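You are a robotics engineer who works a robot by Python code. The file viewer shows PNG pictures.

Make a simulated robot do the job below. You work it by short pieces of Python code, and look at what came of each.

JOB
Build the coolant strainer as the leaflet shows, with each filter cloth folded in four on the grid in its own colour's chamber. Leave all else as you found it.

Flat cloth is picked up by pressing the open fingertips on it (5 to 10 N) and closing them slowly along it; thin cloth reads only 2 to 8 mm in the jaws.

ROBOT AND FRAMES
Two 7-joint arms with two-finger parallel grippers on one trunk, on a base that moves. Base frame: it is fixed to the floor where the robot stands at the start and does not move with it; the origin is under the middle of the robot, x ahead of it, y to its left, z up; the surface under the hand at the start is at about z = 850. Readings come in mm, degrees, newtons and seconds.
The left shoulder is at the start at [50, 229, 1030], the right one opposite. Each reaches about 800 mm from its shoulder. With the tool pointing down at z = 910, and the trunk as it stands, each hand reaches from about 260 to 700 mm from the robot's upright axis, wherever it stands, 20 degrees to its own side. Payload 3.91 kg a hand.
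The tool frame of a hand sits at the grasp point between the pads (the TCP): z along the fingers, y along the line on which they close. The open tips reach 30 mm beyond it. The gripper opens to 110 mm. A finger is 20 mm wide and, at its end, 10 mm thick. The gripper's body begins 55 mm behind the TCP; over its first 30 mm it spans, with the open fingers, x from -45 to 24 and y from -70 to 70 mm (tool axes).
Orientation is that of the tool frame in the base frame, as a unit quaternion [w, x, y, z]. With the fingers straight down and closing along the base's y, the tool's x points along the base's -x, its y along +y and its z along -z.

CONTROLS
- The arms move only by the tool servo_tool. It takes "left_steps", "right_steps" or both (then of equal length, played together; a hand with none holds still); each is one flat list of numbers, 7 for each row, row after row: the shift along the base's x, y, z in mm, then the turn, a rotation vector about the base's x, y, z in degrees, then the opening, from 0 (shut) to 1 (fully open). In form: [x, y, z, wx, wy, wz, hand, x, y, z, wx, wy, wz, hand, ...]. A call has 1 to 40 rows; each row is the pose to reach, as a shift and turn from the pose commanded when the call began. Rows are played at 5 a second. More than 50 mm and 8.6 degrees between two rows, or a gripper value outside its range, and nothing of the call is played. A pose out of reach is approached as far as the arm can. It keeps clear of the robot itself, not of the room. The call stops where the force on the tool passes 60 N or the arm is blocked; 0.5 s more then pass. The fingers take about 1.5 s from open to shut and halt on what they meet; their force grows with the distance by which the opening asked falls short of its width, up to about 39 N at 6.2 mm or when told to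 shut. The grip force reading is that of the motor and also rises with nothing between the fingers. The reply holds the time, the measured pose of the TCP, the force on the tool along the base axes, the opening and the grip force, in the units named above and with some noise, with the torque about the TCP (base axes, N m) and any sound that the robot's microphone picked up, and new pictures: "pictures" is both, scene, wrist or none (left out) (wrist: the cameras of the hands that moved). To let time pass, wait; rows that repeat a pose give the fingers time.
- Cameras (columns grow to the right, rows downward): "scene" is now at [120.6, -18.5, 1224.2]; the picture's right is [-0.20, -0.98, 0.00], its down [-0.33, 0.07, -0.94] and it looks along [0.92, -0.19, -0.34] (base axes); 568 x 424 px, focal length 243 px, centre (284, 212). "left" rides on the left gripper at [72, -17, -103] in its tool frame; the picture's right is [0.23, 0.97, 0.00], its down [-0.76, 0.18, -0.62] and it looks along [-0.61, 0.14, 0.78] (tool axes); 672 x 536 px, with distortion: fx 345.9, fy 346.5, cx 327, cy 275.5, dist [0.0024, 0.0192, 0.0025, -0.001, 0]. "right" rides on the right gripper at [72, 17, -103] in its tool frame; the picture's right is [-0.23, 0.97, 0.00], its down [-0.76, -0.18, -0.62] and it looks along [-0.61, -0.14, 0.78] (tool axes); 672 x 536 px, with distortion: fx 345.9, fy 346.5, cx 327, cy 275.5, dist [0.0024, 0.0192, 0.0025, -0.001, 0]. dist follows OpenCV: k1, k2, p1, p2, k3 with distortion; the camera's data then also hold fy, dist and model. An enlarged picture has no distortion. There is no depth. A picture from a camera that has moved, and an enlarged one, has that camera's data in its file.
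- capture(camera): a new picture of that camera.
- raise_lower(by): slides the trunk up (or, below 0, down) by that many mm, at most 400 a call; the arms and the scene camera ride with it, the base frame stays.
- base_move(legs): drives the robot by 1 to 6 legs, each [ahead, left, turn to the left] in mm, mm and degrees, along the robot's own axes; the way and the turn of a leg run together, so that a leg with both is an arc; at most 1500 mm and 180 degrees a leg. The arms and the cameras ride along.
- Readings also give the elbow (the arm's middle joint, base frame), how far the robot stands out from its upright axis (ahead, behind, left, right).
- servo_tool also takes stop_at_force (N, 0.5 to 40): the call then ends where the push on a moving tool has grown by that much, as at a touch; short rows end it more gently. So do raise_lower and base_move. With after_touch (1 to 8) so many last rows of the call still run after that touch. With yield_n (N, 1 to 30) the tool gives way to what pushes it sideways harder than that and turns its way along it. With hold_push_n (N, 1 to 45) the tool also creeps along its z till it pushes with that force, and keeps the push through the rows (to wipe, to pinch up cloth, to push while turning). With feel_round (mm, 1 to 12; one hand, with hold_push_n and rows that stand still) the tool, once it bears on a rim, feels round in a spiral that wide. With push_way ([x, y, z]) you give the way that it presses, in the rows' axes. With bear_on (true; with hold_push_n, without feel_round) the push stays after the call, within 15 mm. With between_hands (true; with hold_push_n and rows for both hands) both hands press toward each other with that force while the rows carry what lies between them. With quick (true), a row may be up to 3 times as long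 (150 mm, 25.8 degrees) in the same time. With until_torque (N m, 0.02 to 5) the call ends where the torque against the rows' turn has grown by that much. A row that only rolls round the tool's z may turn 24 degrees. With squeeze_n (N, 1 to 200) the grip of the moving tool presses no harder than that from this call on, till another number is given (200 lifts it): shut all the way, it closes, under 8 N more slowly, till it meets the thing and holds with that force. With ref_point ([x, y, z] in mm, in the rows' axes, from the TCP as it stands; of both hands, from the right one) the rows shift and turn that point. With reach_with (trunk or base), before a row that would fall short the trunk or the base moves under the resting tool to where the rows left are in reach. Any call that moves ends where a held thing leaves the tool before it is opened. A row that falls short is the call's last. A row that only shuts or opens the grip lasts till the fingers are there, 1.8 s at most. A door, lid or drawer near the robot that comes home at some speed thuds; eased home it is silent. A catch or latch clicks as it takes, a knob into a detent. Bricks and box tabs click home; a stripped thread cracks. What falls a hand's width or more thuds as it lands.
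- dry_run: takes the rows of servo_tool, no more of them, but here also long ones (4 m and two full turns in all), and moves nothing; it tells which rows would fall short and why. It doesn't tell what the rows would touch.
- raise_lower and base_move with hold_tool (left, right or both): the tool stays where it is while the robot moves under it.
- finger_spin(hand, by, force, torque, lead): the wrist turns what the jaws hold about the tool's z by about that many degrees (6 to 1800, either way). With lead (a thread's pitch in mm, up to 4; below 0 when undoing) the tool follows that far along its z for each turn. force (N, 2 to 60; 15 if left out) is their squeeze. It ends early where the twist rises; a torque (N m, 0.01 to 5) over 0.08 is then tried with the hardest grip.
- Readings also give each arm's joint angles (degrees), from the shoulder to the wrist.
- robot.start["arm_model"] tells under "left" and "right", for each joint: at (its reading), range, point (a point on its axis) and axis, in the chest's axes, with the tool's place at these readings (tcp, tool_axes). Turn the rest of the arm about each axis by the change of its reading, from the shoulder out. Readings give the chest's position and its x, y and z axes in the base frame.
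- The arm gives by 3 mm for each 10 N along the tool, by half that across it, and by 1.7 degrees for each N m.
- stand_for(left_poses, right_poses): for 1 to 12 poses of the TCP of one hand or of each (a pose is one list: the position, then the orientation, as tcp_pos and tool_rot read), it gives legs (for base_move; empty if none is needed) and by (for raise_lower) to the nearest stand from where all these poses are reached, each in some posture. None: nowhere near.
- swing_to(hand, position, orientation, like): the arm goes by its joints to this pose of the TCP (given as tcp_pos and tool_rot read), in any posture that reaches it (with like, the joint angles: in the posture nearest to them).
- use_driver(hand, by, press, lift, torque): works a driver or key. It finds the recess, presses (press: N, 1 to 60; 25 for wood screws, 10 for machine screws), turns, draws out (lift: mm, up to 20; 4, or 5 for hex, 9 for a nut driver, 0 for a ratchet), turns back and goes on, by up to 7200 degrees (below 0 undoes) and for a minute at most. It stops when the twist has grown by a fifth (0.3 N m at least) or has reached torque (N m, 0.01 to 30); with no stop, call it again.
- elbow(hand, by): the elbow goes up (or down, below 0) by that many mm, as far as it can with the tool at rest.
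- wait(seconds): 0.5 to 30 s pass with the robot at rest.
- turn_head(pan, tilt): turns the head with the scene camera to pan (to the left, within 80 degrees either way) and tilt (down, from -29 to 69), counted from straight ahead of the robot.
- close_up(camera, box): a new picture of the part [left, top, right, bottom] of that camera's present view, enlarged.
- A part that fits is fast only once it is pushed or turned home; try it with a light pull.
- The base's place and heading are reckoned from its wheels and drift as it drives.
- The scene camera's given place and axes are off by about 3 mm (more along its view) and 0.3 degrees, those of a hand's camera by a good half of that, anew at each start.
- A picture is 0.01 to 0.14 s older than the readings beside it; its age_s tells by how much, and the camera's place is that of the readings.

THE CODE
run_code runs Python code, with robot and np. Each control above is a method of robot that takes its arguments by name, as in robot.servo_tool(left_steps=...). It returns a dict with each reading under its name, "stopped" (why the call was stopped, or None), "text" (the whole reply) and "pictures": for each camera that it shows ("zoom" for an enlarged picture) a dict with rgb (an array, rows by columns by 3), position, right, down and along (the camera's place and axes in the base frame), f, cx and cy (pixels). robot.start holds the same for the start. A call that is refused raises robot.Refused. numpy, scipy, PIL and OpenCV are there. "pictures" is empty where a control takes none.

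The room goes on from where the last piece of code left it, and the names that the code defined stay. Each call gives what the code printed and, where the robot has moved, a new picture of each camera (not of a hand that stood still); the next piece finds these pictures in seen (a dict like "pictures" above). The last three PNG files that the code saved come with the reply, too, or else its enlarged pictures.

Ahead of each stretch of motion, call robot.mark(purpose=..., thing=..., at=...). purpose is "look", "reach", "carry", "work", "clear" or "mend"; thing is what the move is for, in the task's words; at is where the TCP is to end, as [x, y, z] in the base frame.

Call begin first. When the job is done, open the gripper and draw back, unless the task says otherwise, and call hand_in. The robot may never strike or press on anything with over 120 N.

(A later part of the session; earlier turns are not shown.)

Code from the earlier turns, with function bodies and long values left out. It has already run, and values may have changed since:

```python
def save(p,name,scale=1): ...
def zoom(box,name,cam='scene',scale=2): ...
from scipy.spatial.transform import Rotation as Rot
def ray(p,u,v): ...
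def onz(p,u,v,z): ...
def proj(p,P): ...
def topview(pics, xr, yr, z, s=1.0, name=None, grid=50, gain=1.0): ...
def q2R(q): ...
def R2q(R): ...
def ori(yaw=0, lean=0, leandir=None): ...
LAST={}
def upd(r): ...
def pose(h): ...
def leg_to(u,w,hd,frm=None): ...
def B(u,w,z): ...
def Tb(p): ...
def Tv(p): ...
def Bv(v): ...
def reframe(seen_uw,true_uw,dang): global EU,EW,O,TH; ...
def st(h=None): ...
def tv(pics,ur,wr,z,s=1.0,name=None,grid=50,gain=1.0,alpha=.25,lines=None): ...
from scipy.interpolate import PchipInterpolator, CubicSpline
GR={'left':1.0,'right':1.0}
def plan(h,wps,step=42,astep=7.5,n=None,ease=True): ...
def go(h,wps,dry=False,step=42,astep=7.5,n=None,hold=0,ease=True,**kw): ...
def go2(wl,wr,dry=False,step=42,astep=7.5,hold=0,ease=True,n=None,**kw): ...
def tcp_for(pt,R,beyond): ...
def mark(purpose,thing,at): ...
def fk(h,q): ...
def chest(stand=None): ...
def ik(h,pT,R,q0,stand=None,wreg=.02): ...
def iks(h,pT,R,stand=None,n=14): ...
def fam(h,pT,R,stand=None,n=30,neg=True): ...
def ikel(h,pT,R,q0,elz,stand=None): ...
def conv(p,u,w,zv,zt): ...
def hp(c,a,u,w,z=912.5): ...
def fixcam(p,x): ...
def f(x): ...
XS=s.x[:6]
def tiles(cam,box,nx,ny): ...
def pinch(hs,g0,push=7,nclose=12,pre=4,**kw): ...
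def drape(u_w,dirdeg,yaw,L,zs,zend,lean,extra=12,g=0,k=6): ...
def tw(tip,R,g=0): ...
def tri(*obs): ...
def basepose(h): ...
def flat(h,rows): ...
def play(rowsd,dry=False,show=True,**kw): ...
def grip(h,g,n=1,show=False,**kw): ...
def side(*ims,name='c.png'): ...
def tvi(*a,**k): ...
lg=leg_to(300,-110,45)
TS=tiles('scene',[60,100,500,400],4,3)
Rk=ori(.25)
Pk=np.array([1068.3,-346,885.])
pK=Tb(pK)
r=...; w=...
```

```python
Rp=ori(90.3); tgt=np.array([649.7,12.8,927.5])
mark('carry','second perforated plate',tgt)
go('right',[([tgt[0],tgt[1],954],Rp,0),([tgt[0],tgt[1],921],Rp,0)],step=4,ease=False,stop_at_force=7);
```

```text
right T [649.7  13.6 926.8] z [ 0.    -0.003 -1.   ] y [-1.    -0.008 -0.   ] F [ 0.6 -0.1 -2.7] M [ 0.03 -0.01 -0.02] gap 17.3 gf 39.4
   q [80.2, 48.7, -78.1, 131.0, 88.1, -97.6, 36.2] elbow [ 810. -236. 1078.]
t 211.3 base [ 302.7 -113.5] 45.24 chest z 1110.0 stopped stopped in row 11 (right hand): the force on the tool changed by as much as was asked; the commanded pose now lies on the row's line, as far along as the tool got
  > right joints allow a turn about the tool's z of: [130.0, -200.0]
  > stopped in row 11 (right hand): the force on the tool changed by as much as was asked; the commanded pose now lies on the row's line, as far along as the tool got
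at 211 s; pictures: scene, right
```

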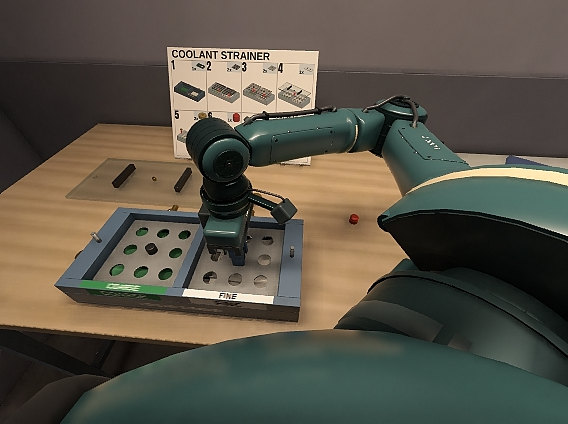

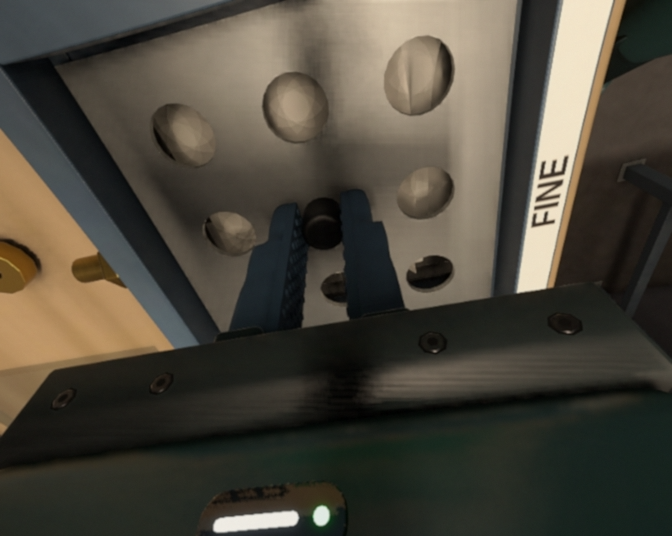

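```python
p,R=pose('right'); p=Tb(p)
mark('clear','second perforated plate',(690,-40,1015))
go('right',[(p+[0,0,-1],R,0)],n=1,show=False)
grip('right',.28)
go('right',[(p+[0,0,40],R,.28),((690,-40,1015),ori(50),.35)],step=28,show=False)
zoom([170,195,320,330],'s.png')
lg=leg_to(322,250,0); print(lg)
mark('reach','lid',(903,228,900))
upd(robot.base_move(legs=[lg])); CMD={'left':None,'right':None}
upd(robot.turn_head(pan=-12,tilt=45)); st()
TS=tiles('scene',[100,110,540,400],4,3)
tv(TS,(790,1040),(80,560),858,2.4,'t.png',grid=20,gain=1.2);
tv(TS,(540,780),(-120,380),913,2.3,'h.png',grid=20,gain=1.3);
```

```text
[161.83139648919942, 336.8026748694115, -45.239999999999995]
left T [ 540.9  742.5 1012.8] z [-0.    -0.002 -1.   ] y [ 0.746  0.665 -0.002] F [0.1 0.5 0.8] M [-0.01  0.01  0.  ] gap 38.6 gf 0.1
   q [74.1, 121.3, -62.1, 123.2, 104.9, -97.2, -42.8] elbow [ 242.  750. 1161.]
right T [ 645.    21.  1012.8] z [ 0.002  0.    -1.   ] y [-0.072  0.997  0.   ] F [ 0.7 -0.1 -1.5] M [-0.01 -0.04  0.04] gap 38.0 gf 0.0
   q [89.9, 61.3, -68.6, 131.6, 104.4, -105.8, 67.6] elbow [ 537. -248. 1120.]
t 220.6 base [325.1 248. ] -0.36 chest z 1111.2 stopped None
at 221 s; pictures: scene, right, left, s.png, t.png, h.png
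```

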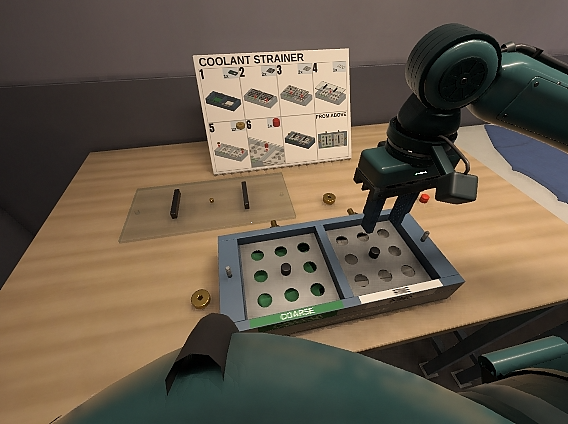

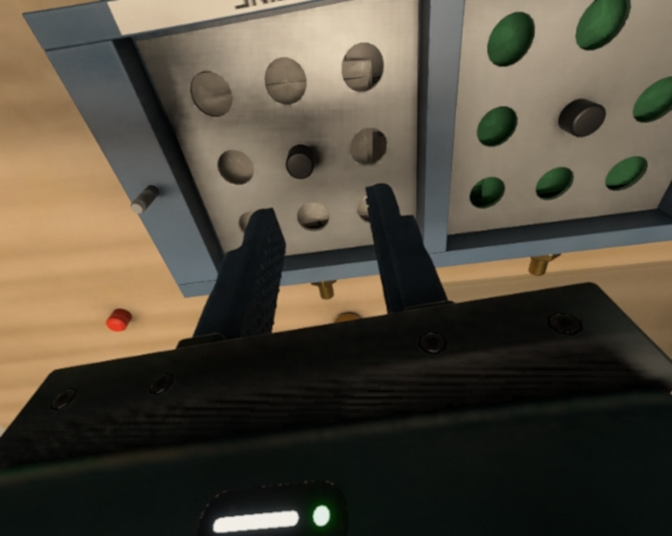

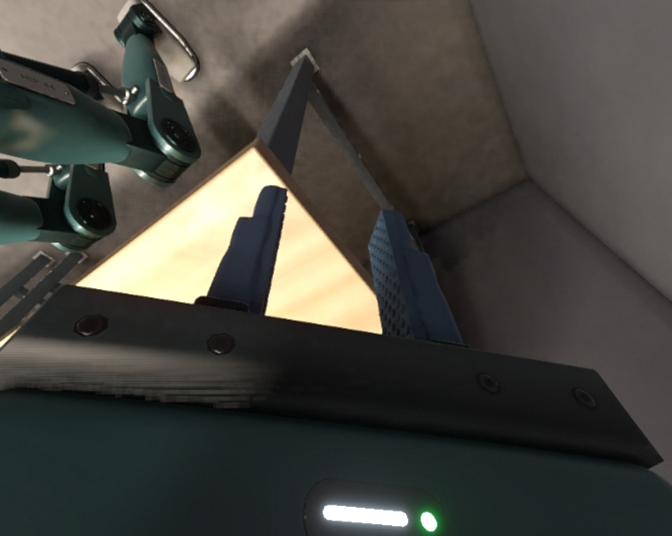

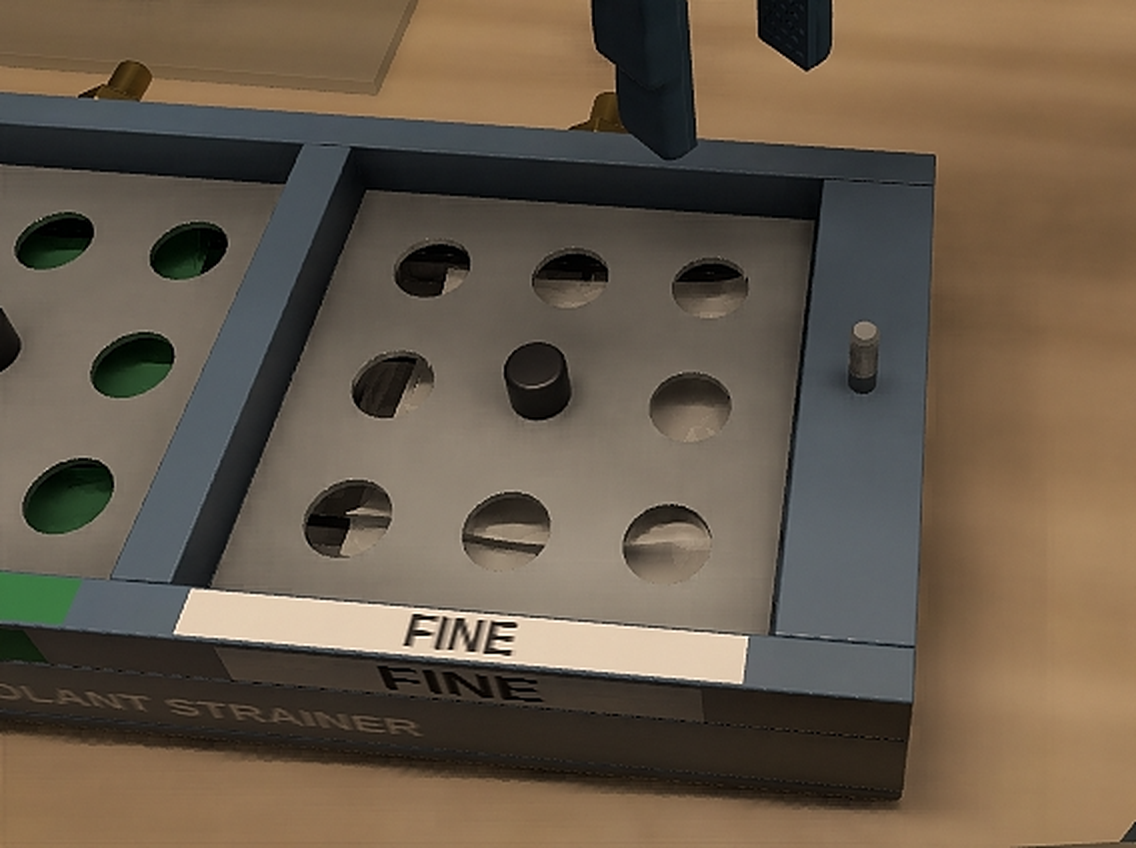

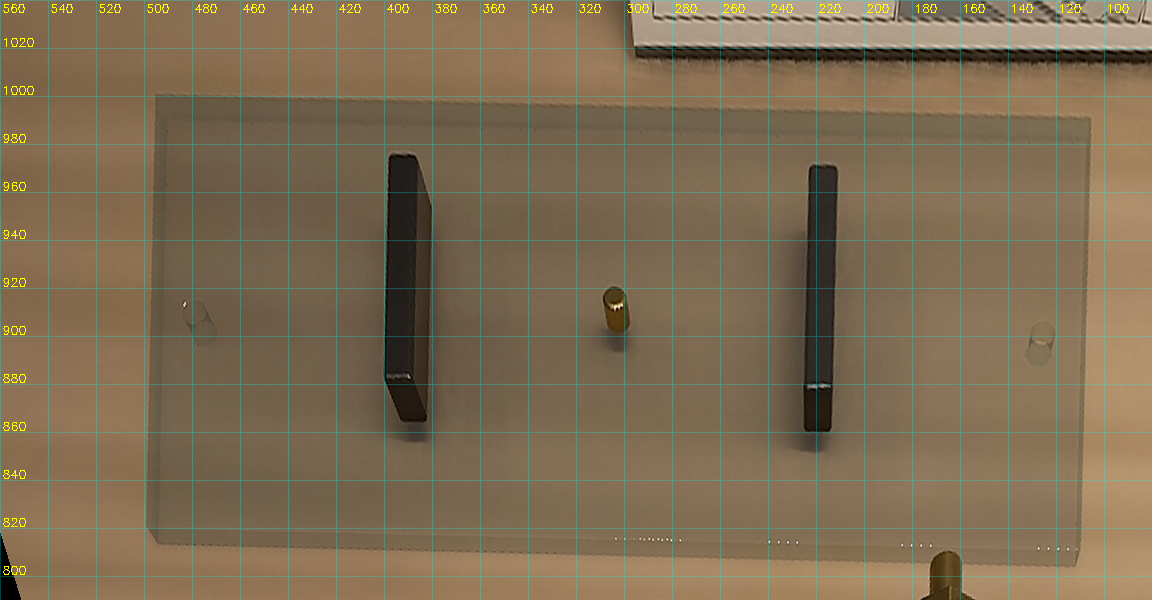

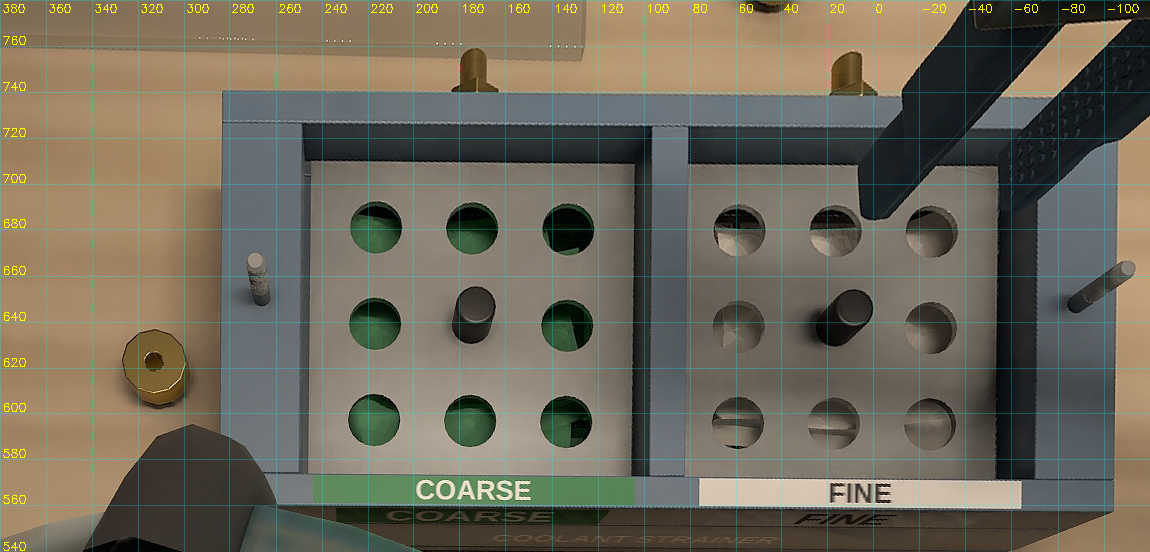

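```python
reframe((649.2,89.4),(650,98),-.42)
Rh=ori(-.95); HL=np.array([906.1,398.3,889.]); HR=np.array([903.3,228.3,889.])
wl=[((740,540,985),ori(-20),.33),(HL+[-12,10,50],Rh,.33),(HL+[0,0,30],Rh,.33)]
wr=[((790,125,995),Rh,.33),(HR+[-12,-10,50],Rh,.33),(HR+[0,0,30],Rh,.33)]
r=go2(wl+[(HL,Rh,.33)],wr+[(HR,Rh,.33)],dry=True)
if 'every row' in r['text']:
    mark('reach','lid',HR)
    go2(wl,wr,hold=1)
    TL=tiles('left',[40,0,640,340],3,2); TR=tiles('right',[40,0,640,340],3,2)
    tv(TL,(830,1000),(290,520),857,4.5,'g.png',grid=10,gain=1.4,alpha=.15)
    tv(TR,(830,1000),(105,335),857,4.5,'h.png',grid=10,gain=1.4,alpha=.15)
```

```text
DRY every row is in reach
left T [906.1 398.3 917.6] z [-0.002  0.002 -1.   ] y [0.02  1.    0.002] F [ 0.9 -0.3  0.8] M [ 0.01 -0.03  0.  ] gap 37.1 gf 0.1
   q [82.6, 22.1, -76.3, 65.0, 79.0, -97.0, 40.4] elbow [ 669.  580. 1074.]
right T [903.6 227.2 919.3] z [-0.001 -0.004 -1.   ] y [ 0.018  1.    -0.004] F [-0.6 -0.6  0.3] M [ 0.04  0.01 -0.01] gap 36.9 gf 0.0
   q [87.8, 4.1, -84.8, 51.5, 85.1, -92.8, 48.0] elbow [ 685.   25. 1096.]
t 224.0 base [324.8 254.2] 0.06 chest z 1108.0 stopped None
  > left joints allow a turn about the tool's z of: [210.0, -130.0]
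  > right joints allow a turn about the tool's z of: [120.0, -220.0]
at 224 s; pictures: scene, right, left, g.png, h.png
```

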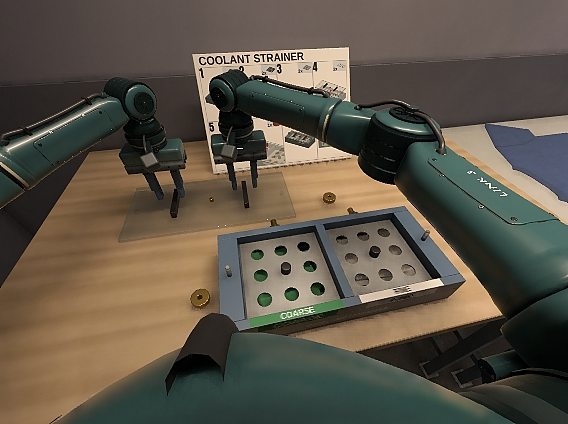

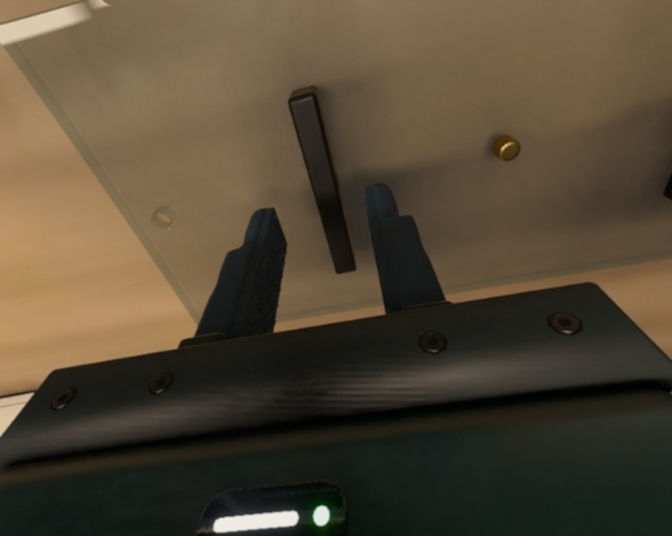

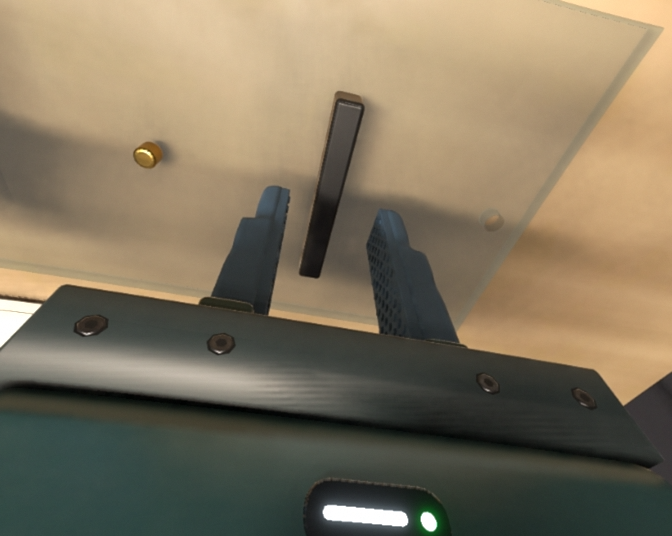

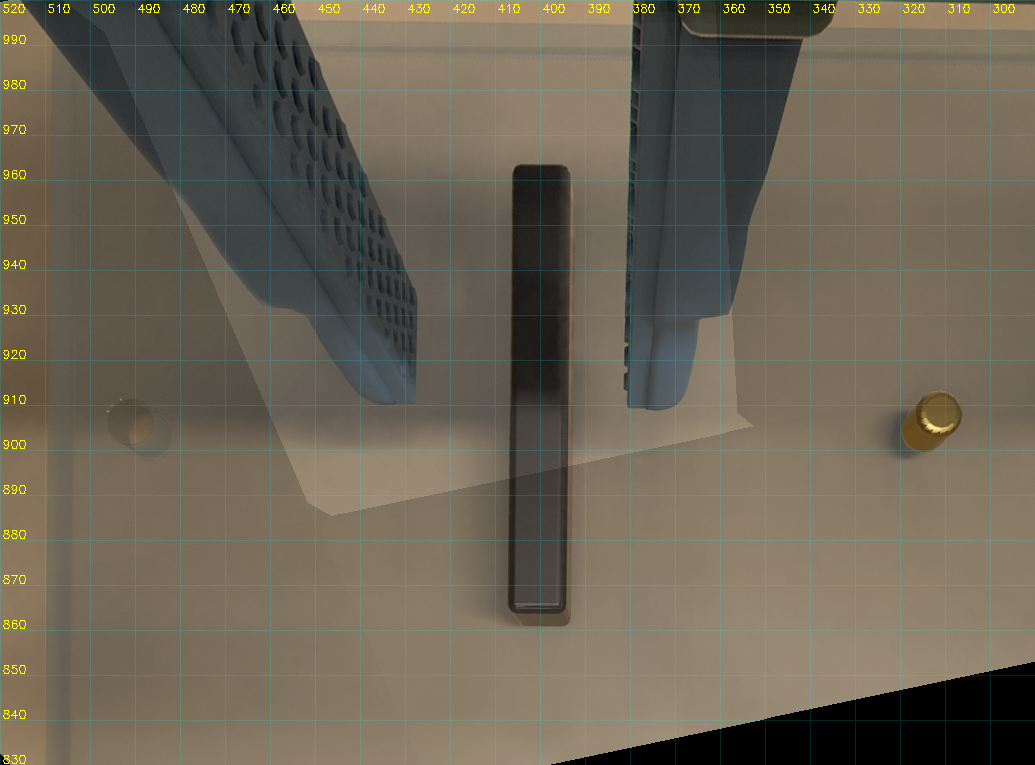

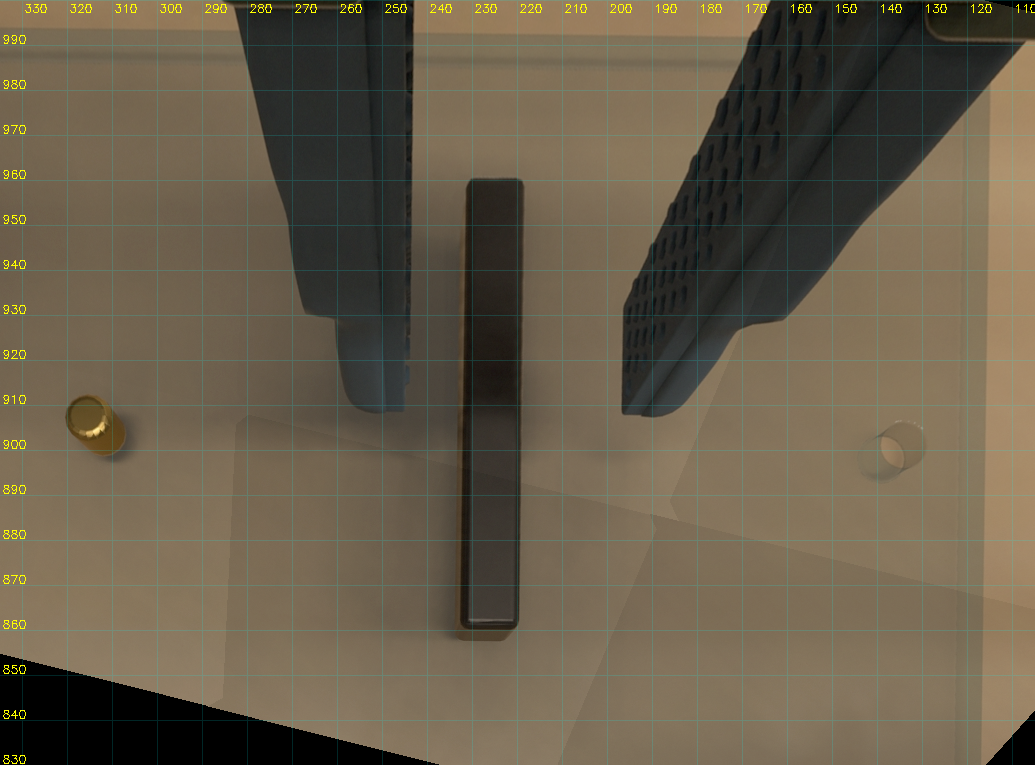

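```python
HL=np.array([905.3,398.5,890.]); HR=np.array([902.5,227.6,890.]); Rh=ori(-.9)
go2([(HL,Rh,.28)],[(HR,Rh,.28)],step=10,hold=1,show=False)
grip(['left','right'],0,show=True)
pL0,RL0=pose('left'); pR0,RR0=pose('right'); pL0=Tb(pL0); pR0=Tb(pR0)
def look(cam,P,half=32):
    p=robot.capture(camera=cam)['pictures'][cam]
    if cam=='scene': p=fixcam(p,XS)
    u,v=proj(p,B(*P)); W,H=(568,424) if cam=='scene' else (672,536); hw=half*W/H
    l=int(np.clip(u-hw,0,W-2*hw)); t=int(np.clip(v-half,0,H-2*half))
    z=robot.close_up(camera=cam,box=[l,t,int(l+2*hw),t+2*half])['pictures']['zoom']
    return fixcam(z,XS) if cam=='scene' else z
ZL=look('left',(906,491,857.5),45); ZR=look('right',(901,135,857.5),45)
side(tvi([ZL],(886,926),(470,510),857.5,13,grid=5,gain=1.3,alpha=.15),tvi([ZR],(881,921),(115,155),857.5,13,grid=5,gain=1.3,alpha=.15))
```

```text
left T [905.7 397.1 890.7] z [ 0.002  0.    -1.   ] y [0.013 1.    0.   ] F [ 2.9 -4.1  1.4] M [0.16 0.1  0.04] gap 11.5 gf 38.8
   q [80.0, 22.0, -76.8, 64.8, 77.5, -94.4, 40.6] elbow [ 666.  582. 1063.]
right T [900.9 229.1 891.2] z [-0.003  0.006 -1.   ] y [0.018 1.    0.006] F [-2.1  3.1  0.7] M [-0.04 -0.24  0.  ] gap 11.7 gf 39.5
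   q [84.8, 4.5, -85.2, 52.5, 83.4, -90.0, 48.5] elbow [ 683.   23. 1082.]
t 226.6 base [324.8 254.2] 0.06 chest z 1108.0 stopped None
  > left_mean force: [0.21, -1.85, 0.06]
  > right_mean force: [0.05, 1.02, 0.33]
  > left joints allow a turn about the tool's z of: [210.0, -130.0]
  > right joints allow a turn about the tool's z of: [120.0, -220.0]
at 227 s; pictures: scene, right, left, c.png
```

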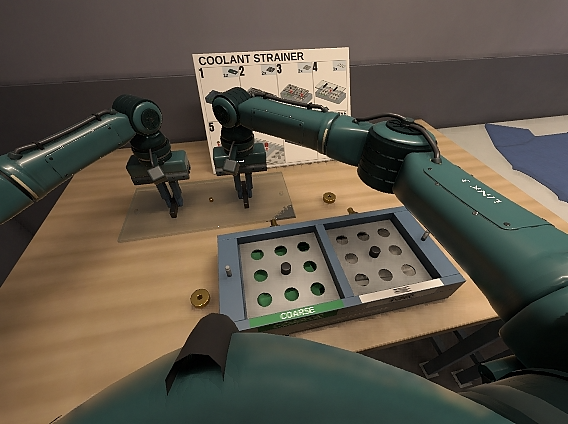

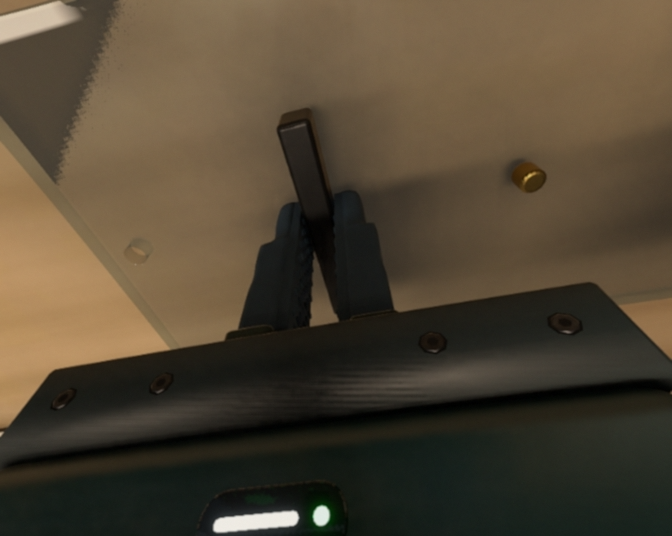

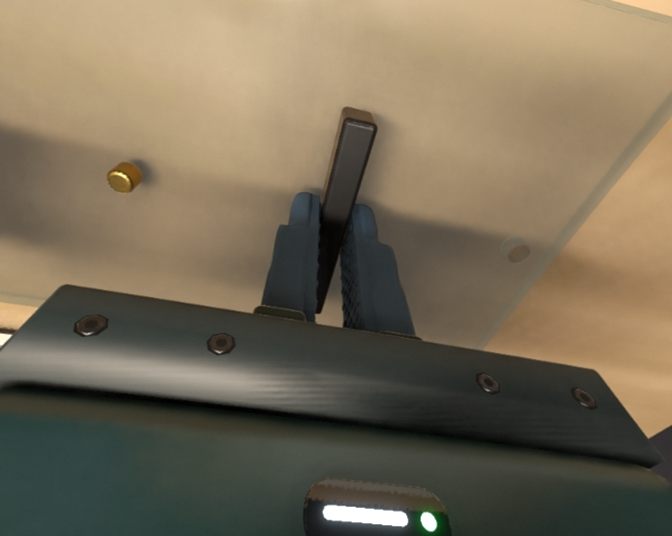

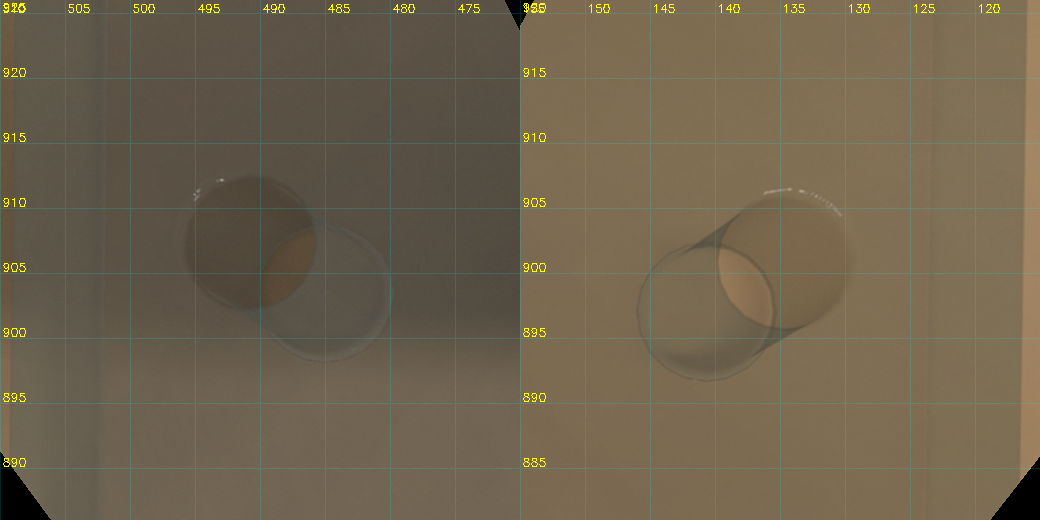

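```python
def rigid(c,wps,step=30,hold=1,dry=False,n=None,ease=True,show=True,**kw):
    """both hands as one body. c: body point now (table); wps: list of (shift, yaw)"""
    c=np.array(c,float); P=np.array([[0,0,0,0]]+[list(s)+[y] for s,y in wps],float)
    d=np.maximum(np.linalg.norm(np.diff(P[:,:3],axis=0),axis=1)/step,.2); s=np.concatenate([[0],np.cumsum(d)])
    N=n or int(np.ceil(s[-1]+(1.5 if ease else 0))); v=np.ones(N)
    if ease and N>=4: v[0]=.45; v[-1]=.35; v[-2]=.75
    t=np.cumsum(v)/v.sum()*s[-1]; Q=PchipInterpolator(s,P,axis=0)(np.clip(t,0,s[-1])); Q=list(Q)+[Q[-1]]*hold
    a={}
    for h in ('left','right'):
        r_=Tb(pose(h)[0])-c; out=[]
        for q in Q:
            Rz=Rot.from_euler('z',q[3],degrees=True)
            out+=list(Bv(q[:3]+Rz.apply(r_)-r_))+[0,0,q[3],GR[h]]
        a[h+'_steps']=[float(x) for x in out]; CMD[h]=None
    if dry: r=robot.dry_run(**a); print('DRY',r['text']); return r
    r=upd(robot.servo_tool(**a,**kw))
    if show: st()
    return r
cl=np.array([903.8,312.7,850]); D=np.array([650,98,0])-[cl[0],cl[1],0]
w=[((-3,0,70),0),((-50,-35,108),.2),((D[0]+25,D[1]+20,112),.95),((D[0],D[1],95),1.03)]
r=rigid(cl,w+[((D[0],D[1],62),1.03)],dry=True)
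if 'every row' in r['text']:
    mark('carry','lid',pR0+D+[0,0,63])
    rigid(cl,w,step=25,hold=2)
    dz=(pose('left')[0][2]-pL0[2],pose('right')[0][2]-pR0[2]); print(dz)
    ZL=look('left',(650,275,938),55); ZR=look('right',(650,-79,938),55)
    side(tvi([ZL],(630,670),(255,295),858+dz[0],13,grid=5,gain=1.3,alpha=.15),tvi([ZR],(630,670),(-99,-59),858+dz[1],13,grid=5,gain=1.3,alpha=.15))
    side(tvi([ZL],(630,670),(255,295),937.5,13,grid=5,gain=1.3,alpha=.15),tvi([ZR],(630,670),(-99,-59),937.5,13,grid=5,gain=1.3,alpha=.15),name='d.png')
```

```text
DRY every row is in reach
left T [649.7 183.3 985.9] z [ 0.001 -0.004 -1.   ] y [-0.005  1.    -0.004] F [ 1.2 -5.1 -2.5] M [-0.09  0.07  0.04] gap 11.5 gf 39.3
   q [92.8, 2.9, -80.7, 103.2, 94.8, -98.3, 101.4] elbow [ 685.  479. 1130.]
right T [649.4  14.6 985.9] z [ 0.003  0.005 -1.   ] y [-0.003  1.     0.005] F [-0.4  5.4 -5. ] M [-0.02 -0.05  0.09] gap 11.7 gf 39.5
   q [87.8, 65.8, -72.7, 132.9, 99.8, -101.5, 67.6] elbow [ 520. -250. 1110.]
t 230.9 base [324.8 254.2] 0.06 chest z 1109.8 stopped None
  > left_mean force: [-0.94, -4.85, -2.96]
  > right_mean force: [0.67, 4.93, -4.32]
  > left joints allow a turn about the tool's z of: [270.0, -70.0]
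  > right joints allow a turn about the tool's z of: [100.0, -240.0]
(np.float64(95.19999999999993), np.float64(94.69999999999993))
at 231 s; pictures: scene, right, left, c.png, d.png
```

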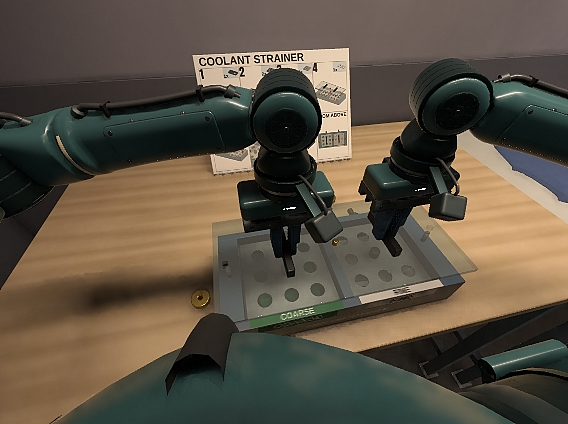

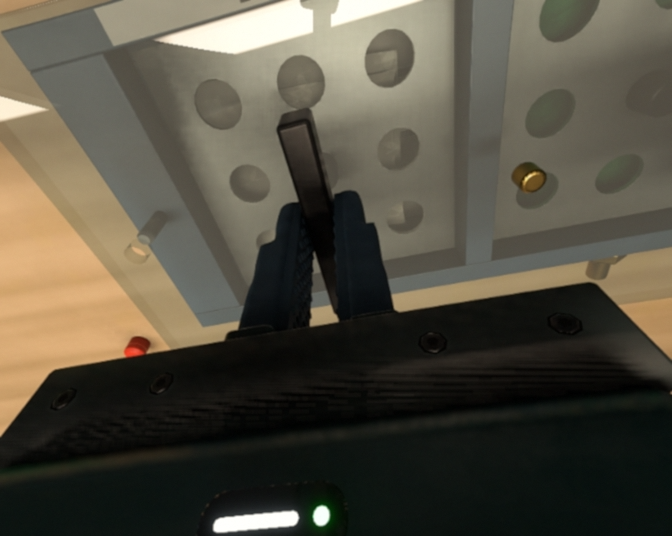

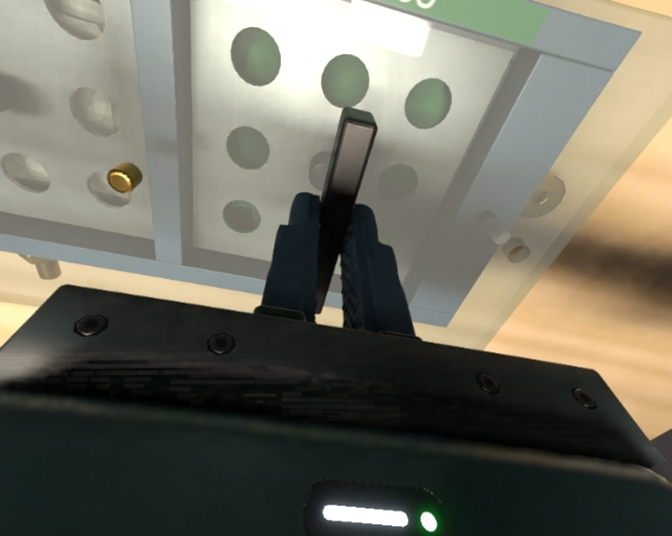

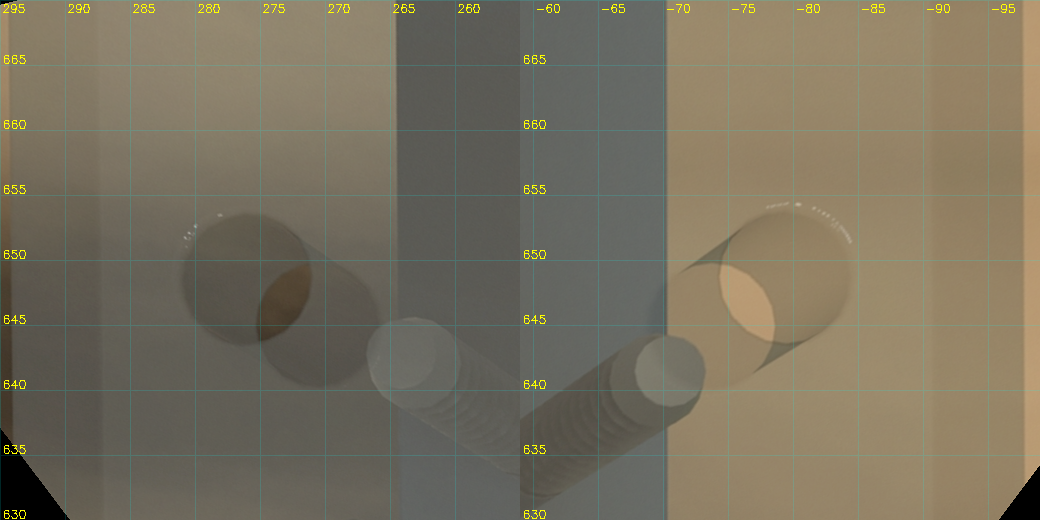

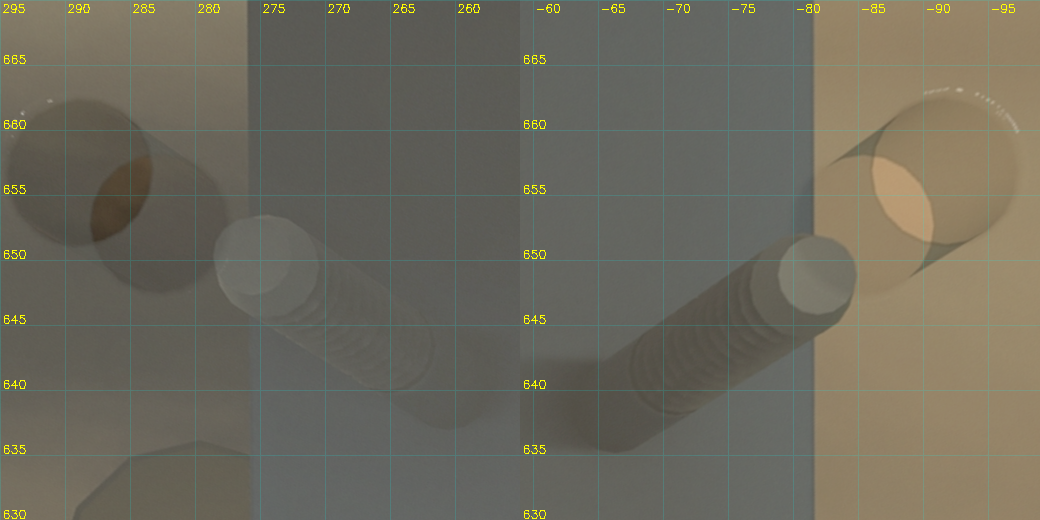

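```python
c=np.array([648.6,98.4,945])
mark('carry','lid',Tb(pose('right')[0])+[0,-1.4,-32])
rigid(c,[((.4,-1.4,-3),-.26),((.4,-1.4,-36),-.26)],step=2.5,hold=0,ease=False,stop_at_force=6)
print(pose('left')[0][2]-pL0[2],pose('right')[0][2]-pR0[2])
```

```text
left T [649.7 181.5 954.5] z [ 0.003 -0.006 -1.   ] y [-0.003  1.    -0.006] F [ 1.4 -3.1 -0.1] M [ 0.   -0.04  0.02] gap 11.5 gf 39.1
   q [90.0, 3.0, -83.5, 103.7, 91.3, -96.1, 101.1] elbow [ 684.  479. 1108.]
right T [648.   12.5 955.2] z [ 0.007  0.005 -1.   ] y [-0.003  1.     0.005] F [-2.5  1.5  0.8] M [ 0.03 -0.13  0.11] gap 11.7 gf 39.0
   q [85.9, 67.0, -77.0, 133.9, 94.9, -97.3, 66.7] elbow [ 515. -252. 1104.]
t 234.4 base [324.8 254.2] 0.06 chest z 1108.9 stopped stopped in row 15 (left hand): the force on the tool changed by as much as was asked; the commanded pose now lies on the row's line, as far along as the tool got
  > left joints allow a turn about the tool's z of: [270.0, -70.0]
  > right joints allow a turn about the tool's z of: [100.0, -230.0]
  > stopped in row 15 (left hand): the force on the tool changed by as much as was asked; the commanded pose now lies on the row's line, as far along as the tool got
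63.799999999999955 64.0
at 234 s; pictures: scene, right, left
```

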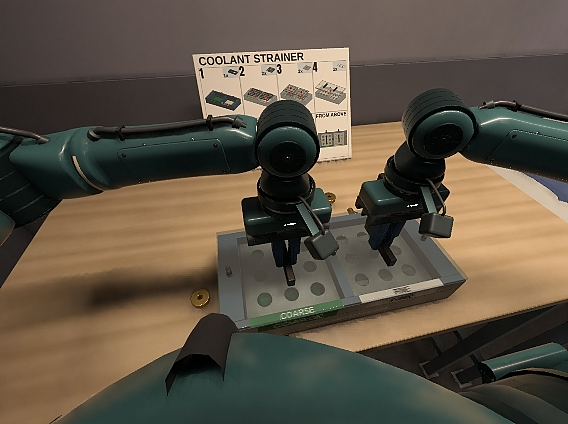

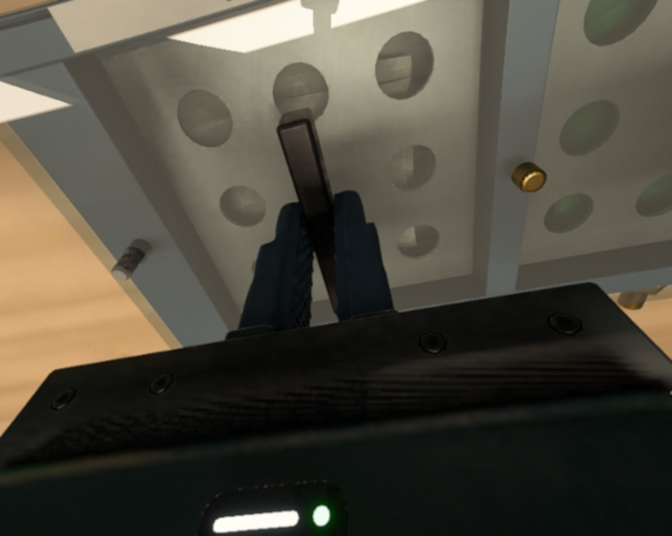

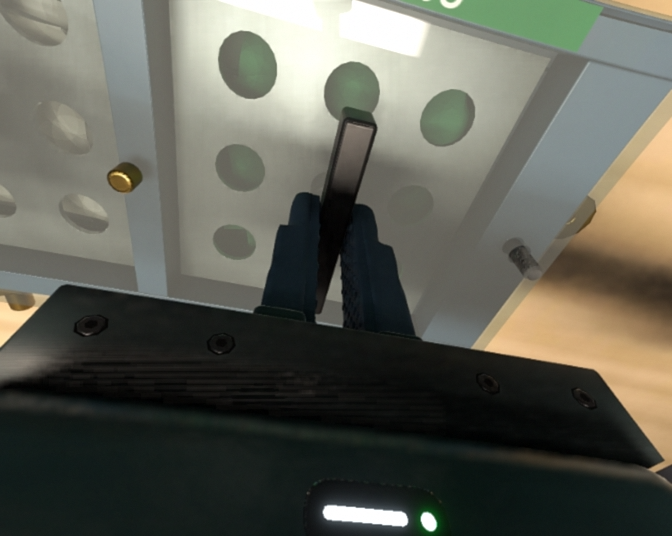

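```python
pl,Rl=pose('left'); pr,Rr=pose('right'); pl=Tb(pl); pr=Tb(pr)
mark('clear','lid',pr+[0,0,35])
grip(['left','right'],.25)
NL=np.array([652,335,883.]); NR=np.array([850.5,20.5,883.])
wl=[(pl+[0,3,32],Rl,.27),((652,265,1000),ori(-45),.4),(NL+[0,3,85],ori(-87),.46),(NL+[0,0,35],ori(-90),.46)]
wr=[(pr+[0,0,32],Rr,.27),((750,16,990),ori(0),.4),(NR+[-8,0,80],ori(0),.46),(NR+[0,0,35],ori(0),.46)]
r=go2(wl+[(NL,None,.46)],wr+[(NR,None,.46)],dry=True)
if 'every row' in r['text']:
    mark('reach','nuts',NL)
    go2(wl,wr,step=32,hold=1)
    ZL=look('left',(652,335,864.5),70); ZR=look('right',(850.5,20.5,864.5),70)
    side(tvi([ZL],(627,677),(310,360),864.7,11,grid=5,gain=1.3,alpha=.15),tvi([ZR],(825,875),(-5,45),864.7,11,grid=5,gain=1.3,alpha=.15))
    zoom([200,200,480,340],'s.png')
```

```text
DRY every row is in reach
left T [650.9 333.8 917.7] z [ 0.001  0.004 -1.   ] y [ 1.    -0.007  0.001] F [0.5 0.8 0.6] M [-0.    0.03  0.  ] gap 50.4 gf 0.0
   q [83.5, 32.5, -84.0, 126.0, 86.9, -95.4, 3.1] elbow [ 648.  631. 1081.]
right T [850.7  21.4 916.3] z [-0.003 -0.005 -1.   ] y [-0.003  1.    -0.005] F [-0.7 -0.1 -0.2] M [-0.01  0.01  0.  ] gap 50.2 gf 0.0
   q [83.0, 41.6, -80.3, 85.3, 84.2, -94.9, 42.7] elbow [ 617. -167. 1083.]
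t 238.7 base [324.8 254.2] 0.06 chest z 1111.3 stopped None
  > left joints allow a turn about the tool's z of: [170.0, -170.0]
  > right joints allow a turn about the tool's z of: [130.0, -210.0]
at 239 s; pictures: scene, right, left, c.png, s.png
```

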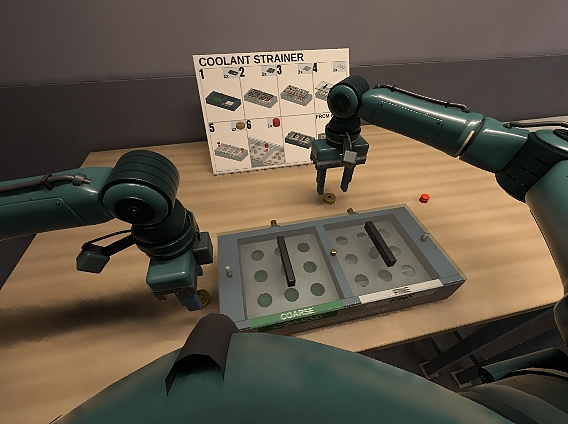

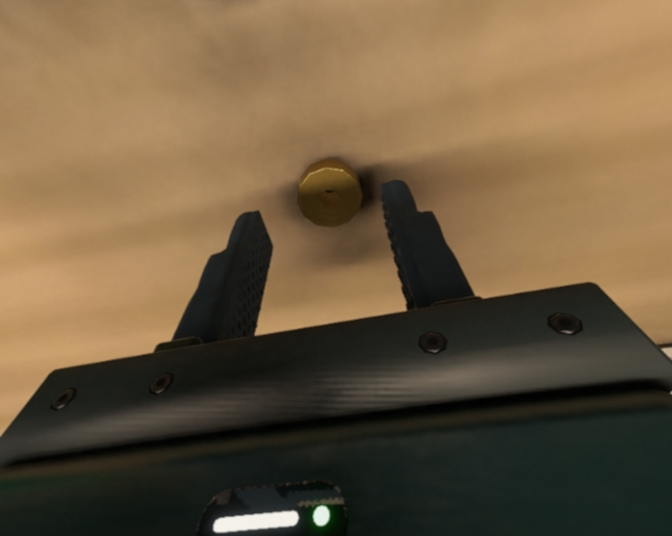

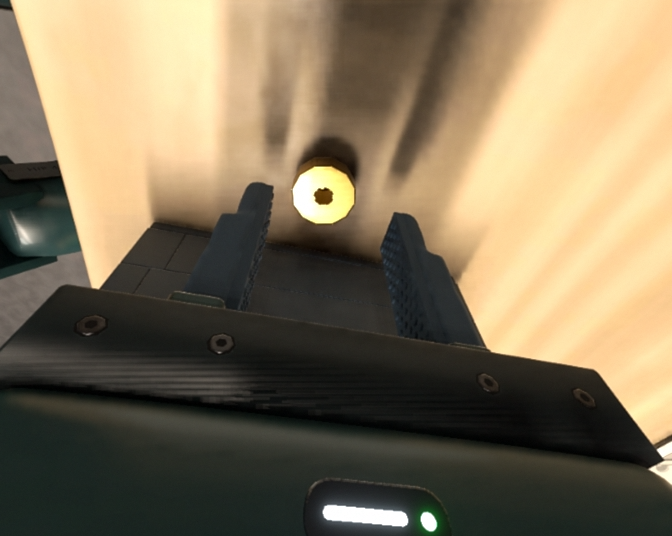

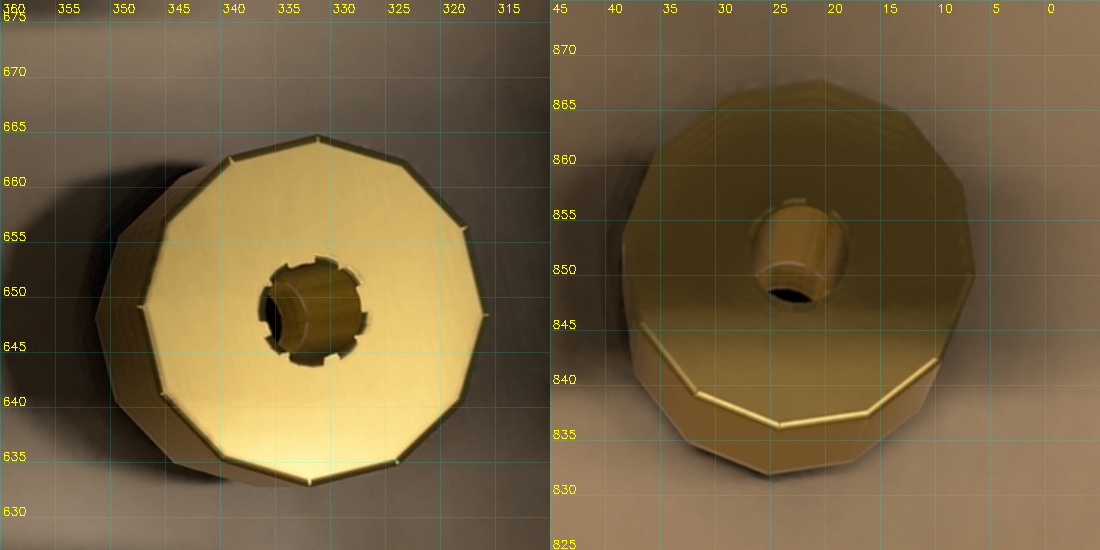

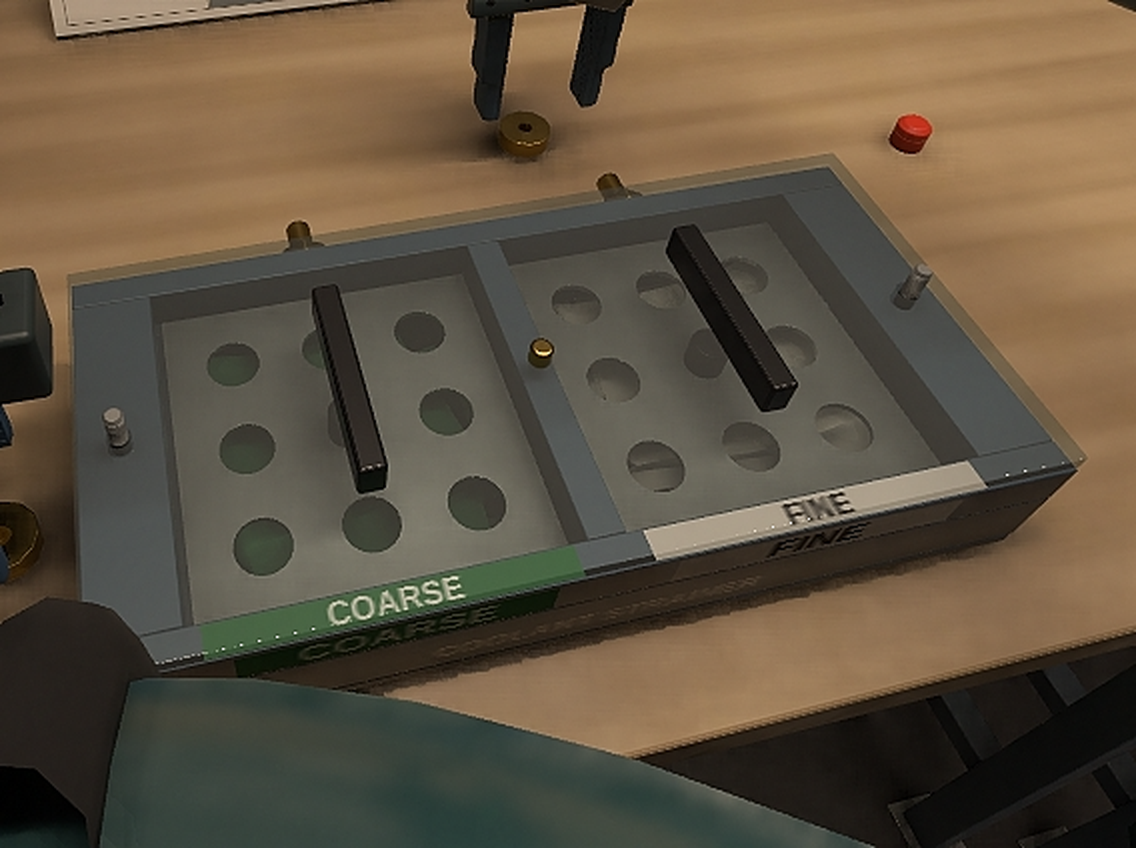

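```python
NL=np.array([648.2,331.6,883.3]); NR=np.array([852,22.8,883.3]); RLn=ori(-76.5); RRn=ori(8)
go2([(NL+[0,0,15],RLn,.42),(NL,RLn,.42)],[(NR+[0,0,15],RRn,.42),(NR,RRn,.42)],step=10,astep=5,hold=1,show=False)
grip(['left','right'],0,show=True)
pNL,RNL=pose('left'); pNR,RNR=pose('right'); pNL=Tb(pNL); pNR=Tb(pNR)
ZL=look('left',(652,335,864.5),70); ZR=look('right',(850.5,20.5,864.5),70)
side(tvi([ZL],(624,674),(307,357),864.7,11,grid=5,gain=1.3,alpha=.15),tvi([ZR],(827,877),(-2,48),864.7,11,grid=5,gain=1.3,alpha=.15))
```

```text
left T [647.6 331.8 881.8] z [ 0.002  0.004 -1.   ] y [0.973 0.232 0.003] F [-0.6  0.2 -1.3] M [-0.    0.03  0.02] gap 29.0 gf 38.8
   q [79.3, 32.1, -87.2, 125.7, 80.9, -93.1, 16.8] elbow [ 646.  629. 1058.]
right T [852.9  22.9 883.4] z [ 0.005  0.003 -1.   ] y [-0.135  0.991  0.003] F [ 0.2  0.8 -0.3] M [ 0.03  0.   -0.01] gap 31.0 gf 39.1
   q [80.6, 41.5, -82.7, 84.7, 82.8, -90.2, 34.8] elbow [ 617. -165. 1074.]
t 241.0 base [324.8 254.2] 0.06 chest z 1110.9 stopped None
  > left_mean force: [0.04, -0.34, -0.02]
  > right_mean force: [-0.09, 0.13, -0.01]
  > left joints allow a turn about the tool's z of: [190.0, -160.0]
  > right joints allow a turn about the tool's z of: [140.0, -200.0]
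at 241 s; pictures: scene, right, left, c.png
```

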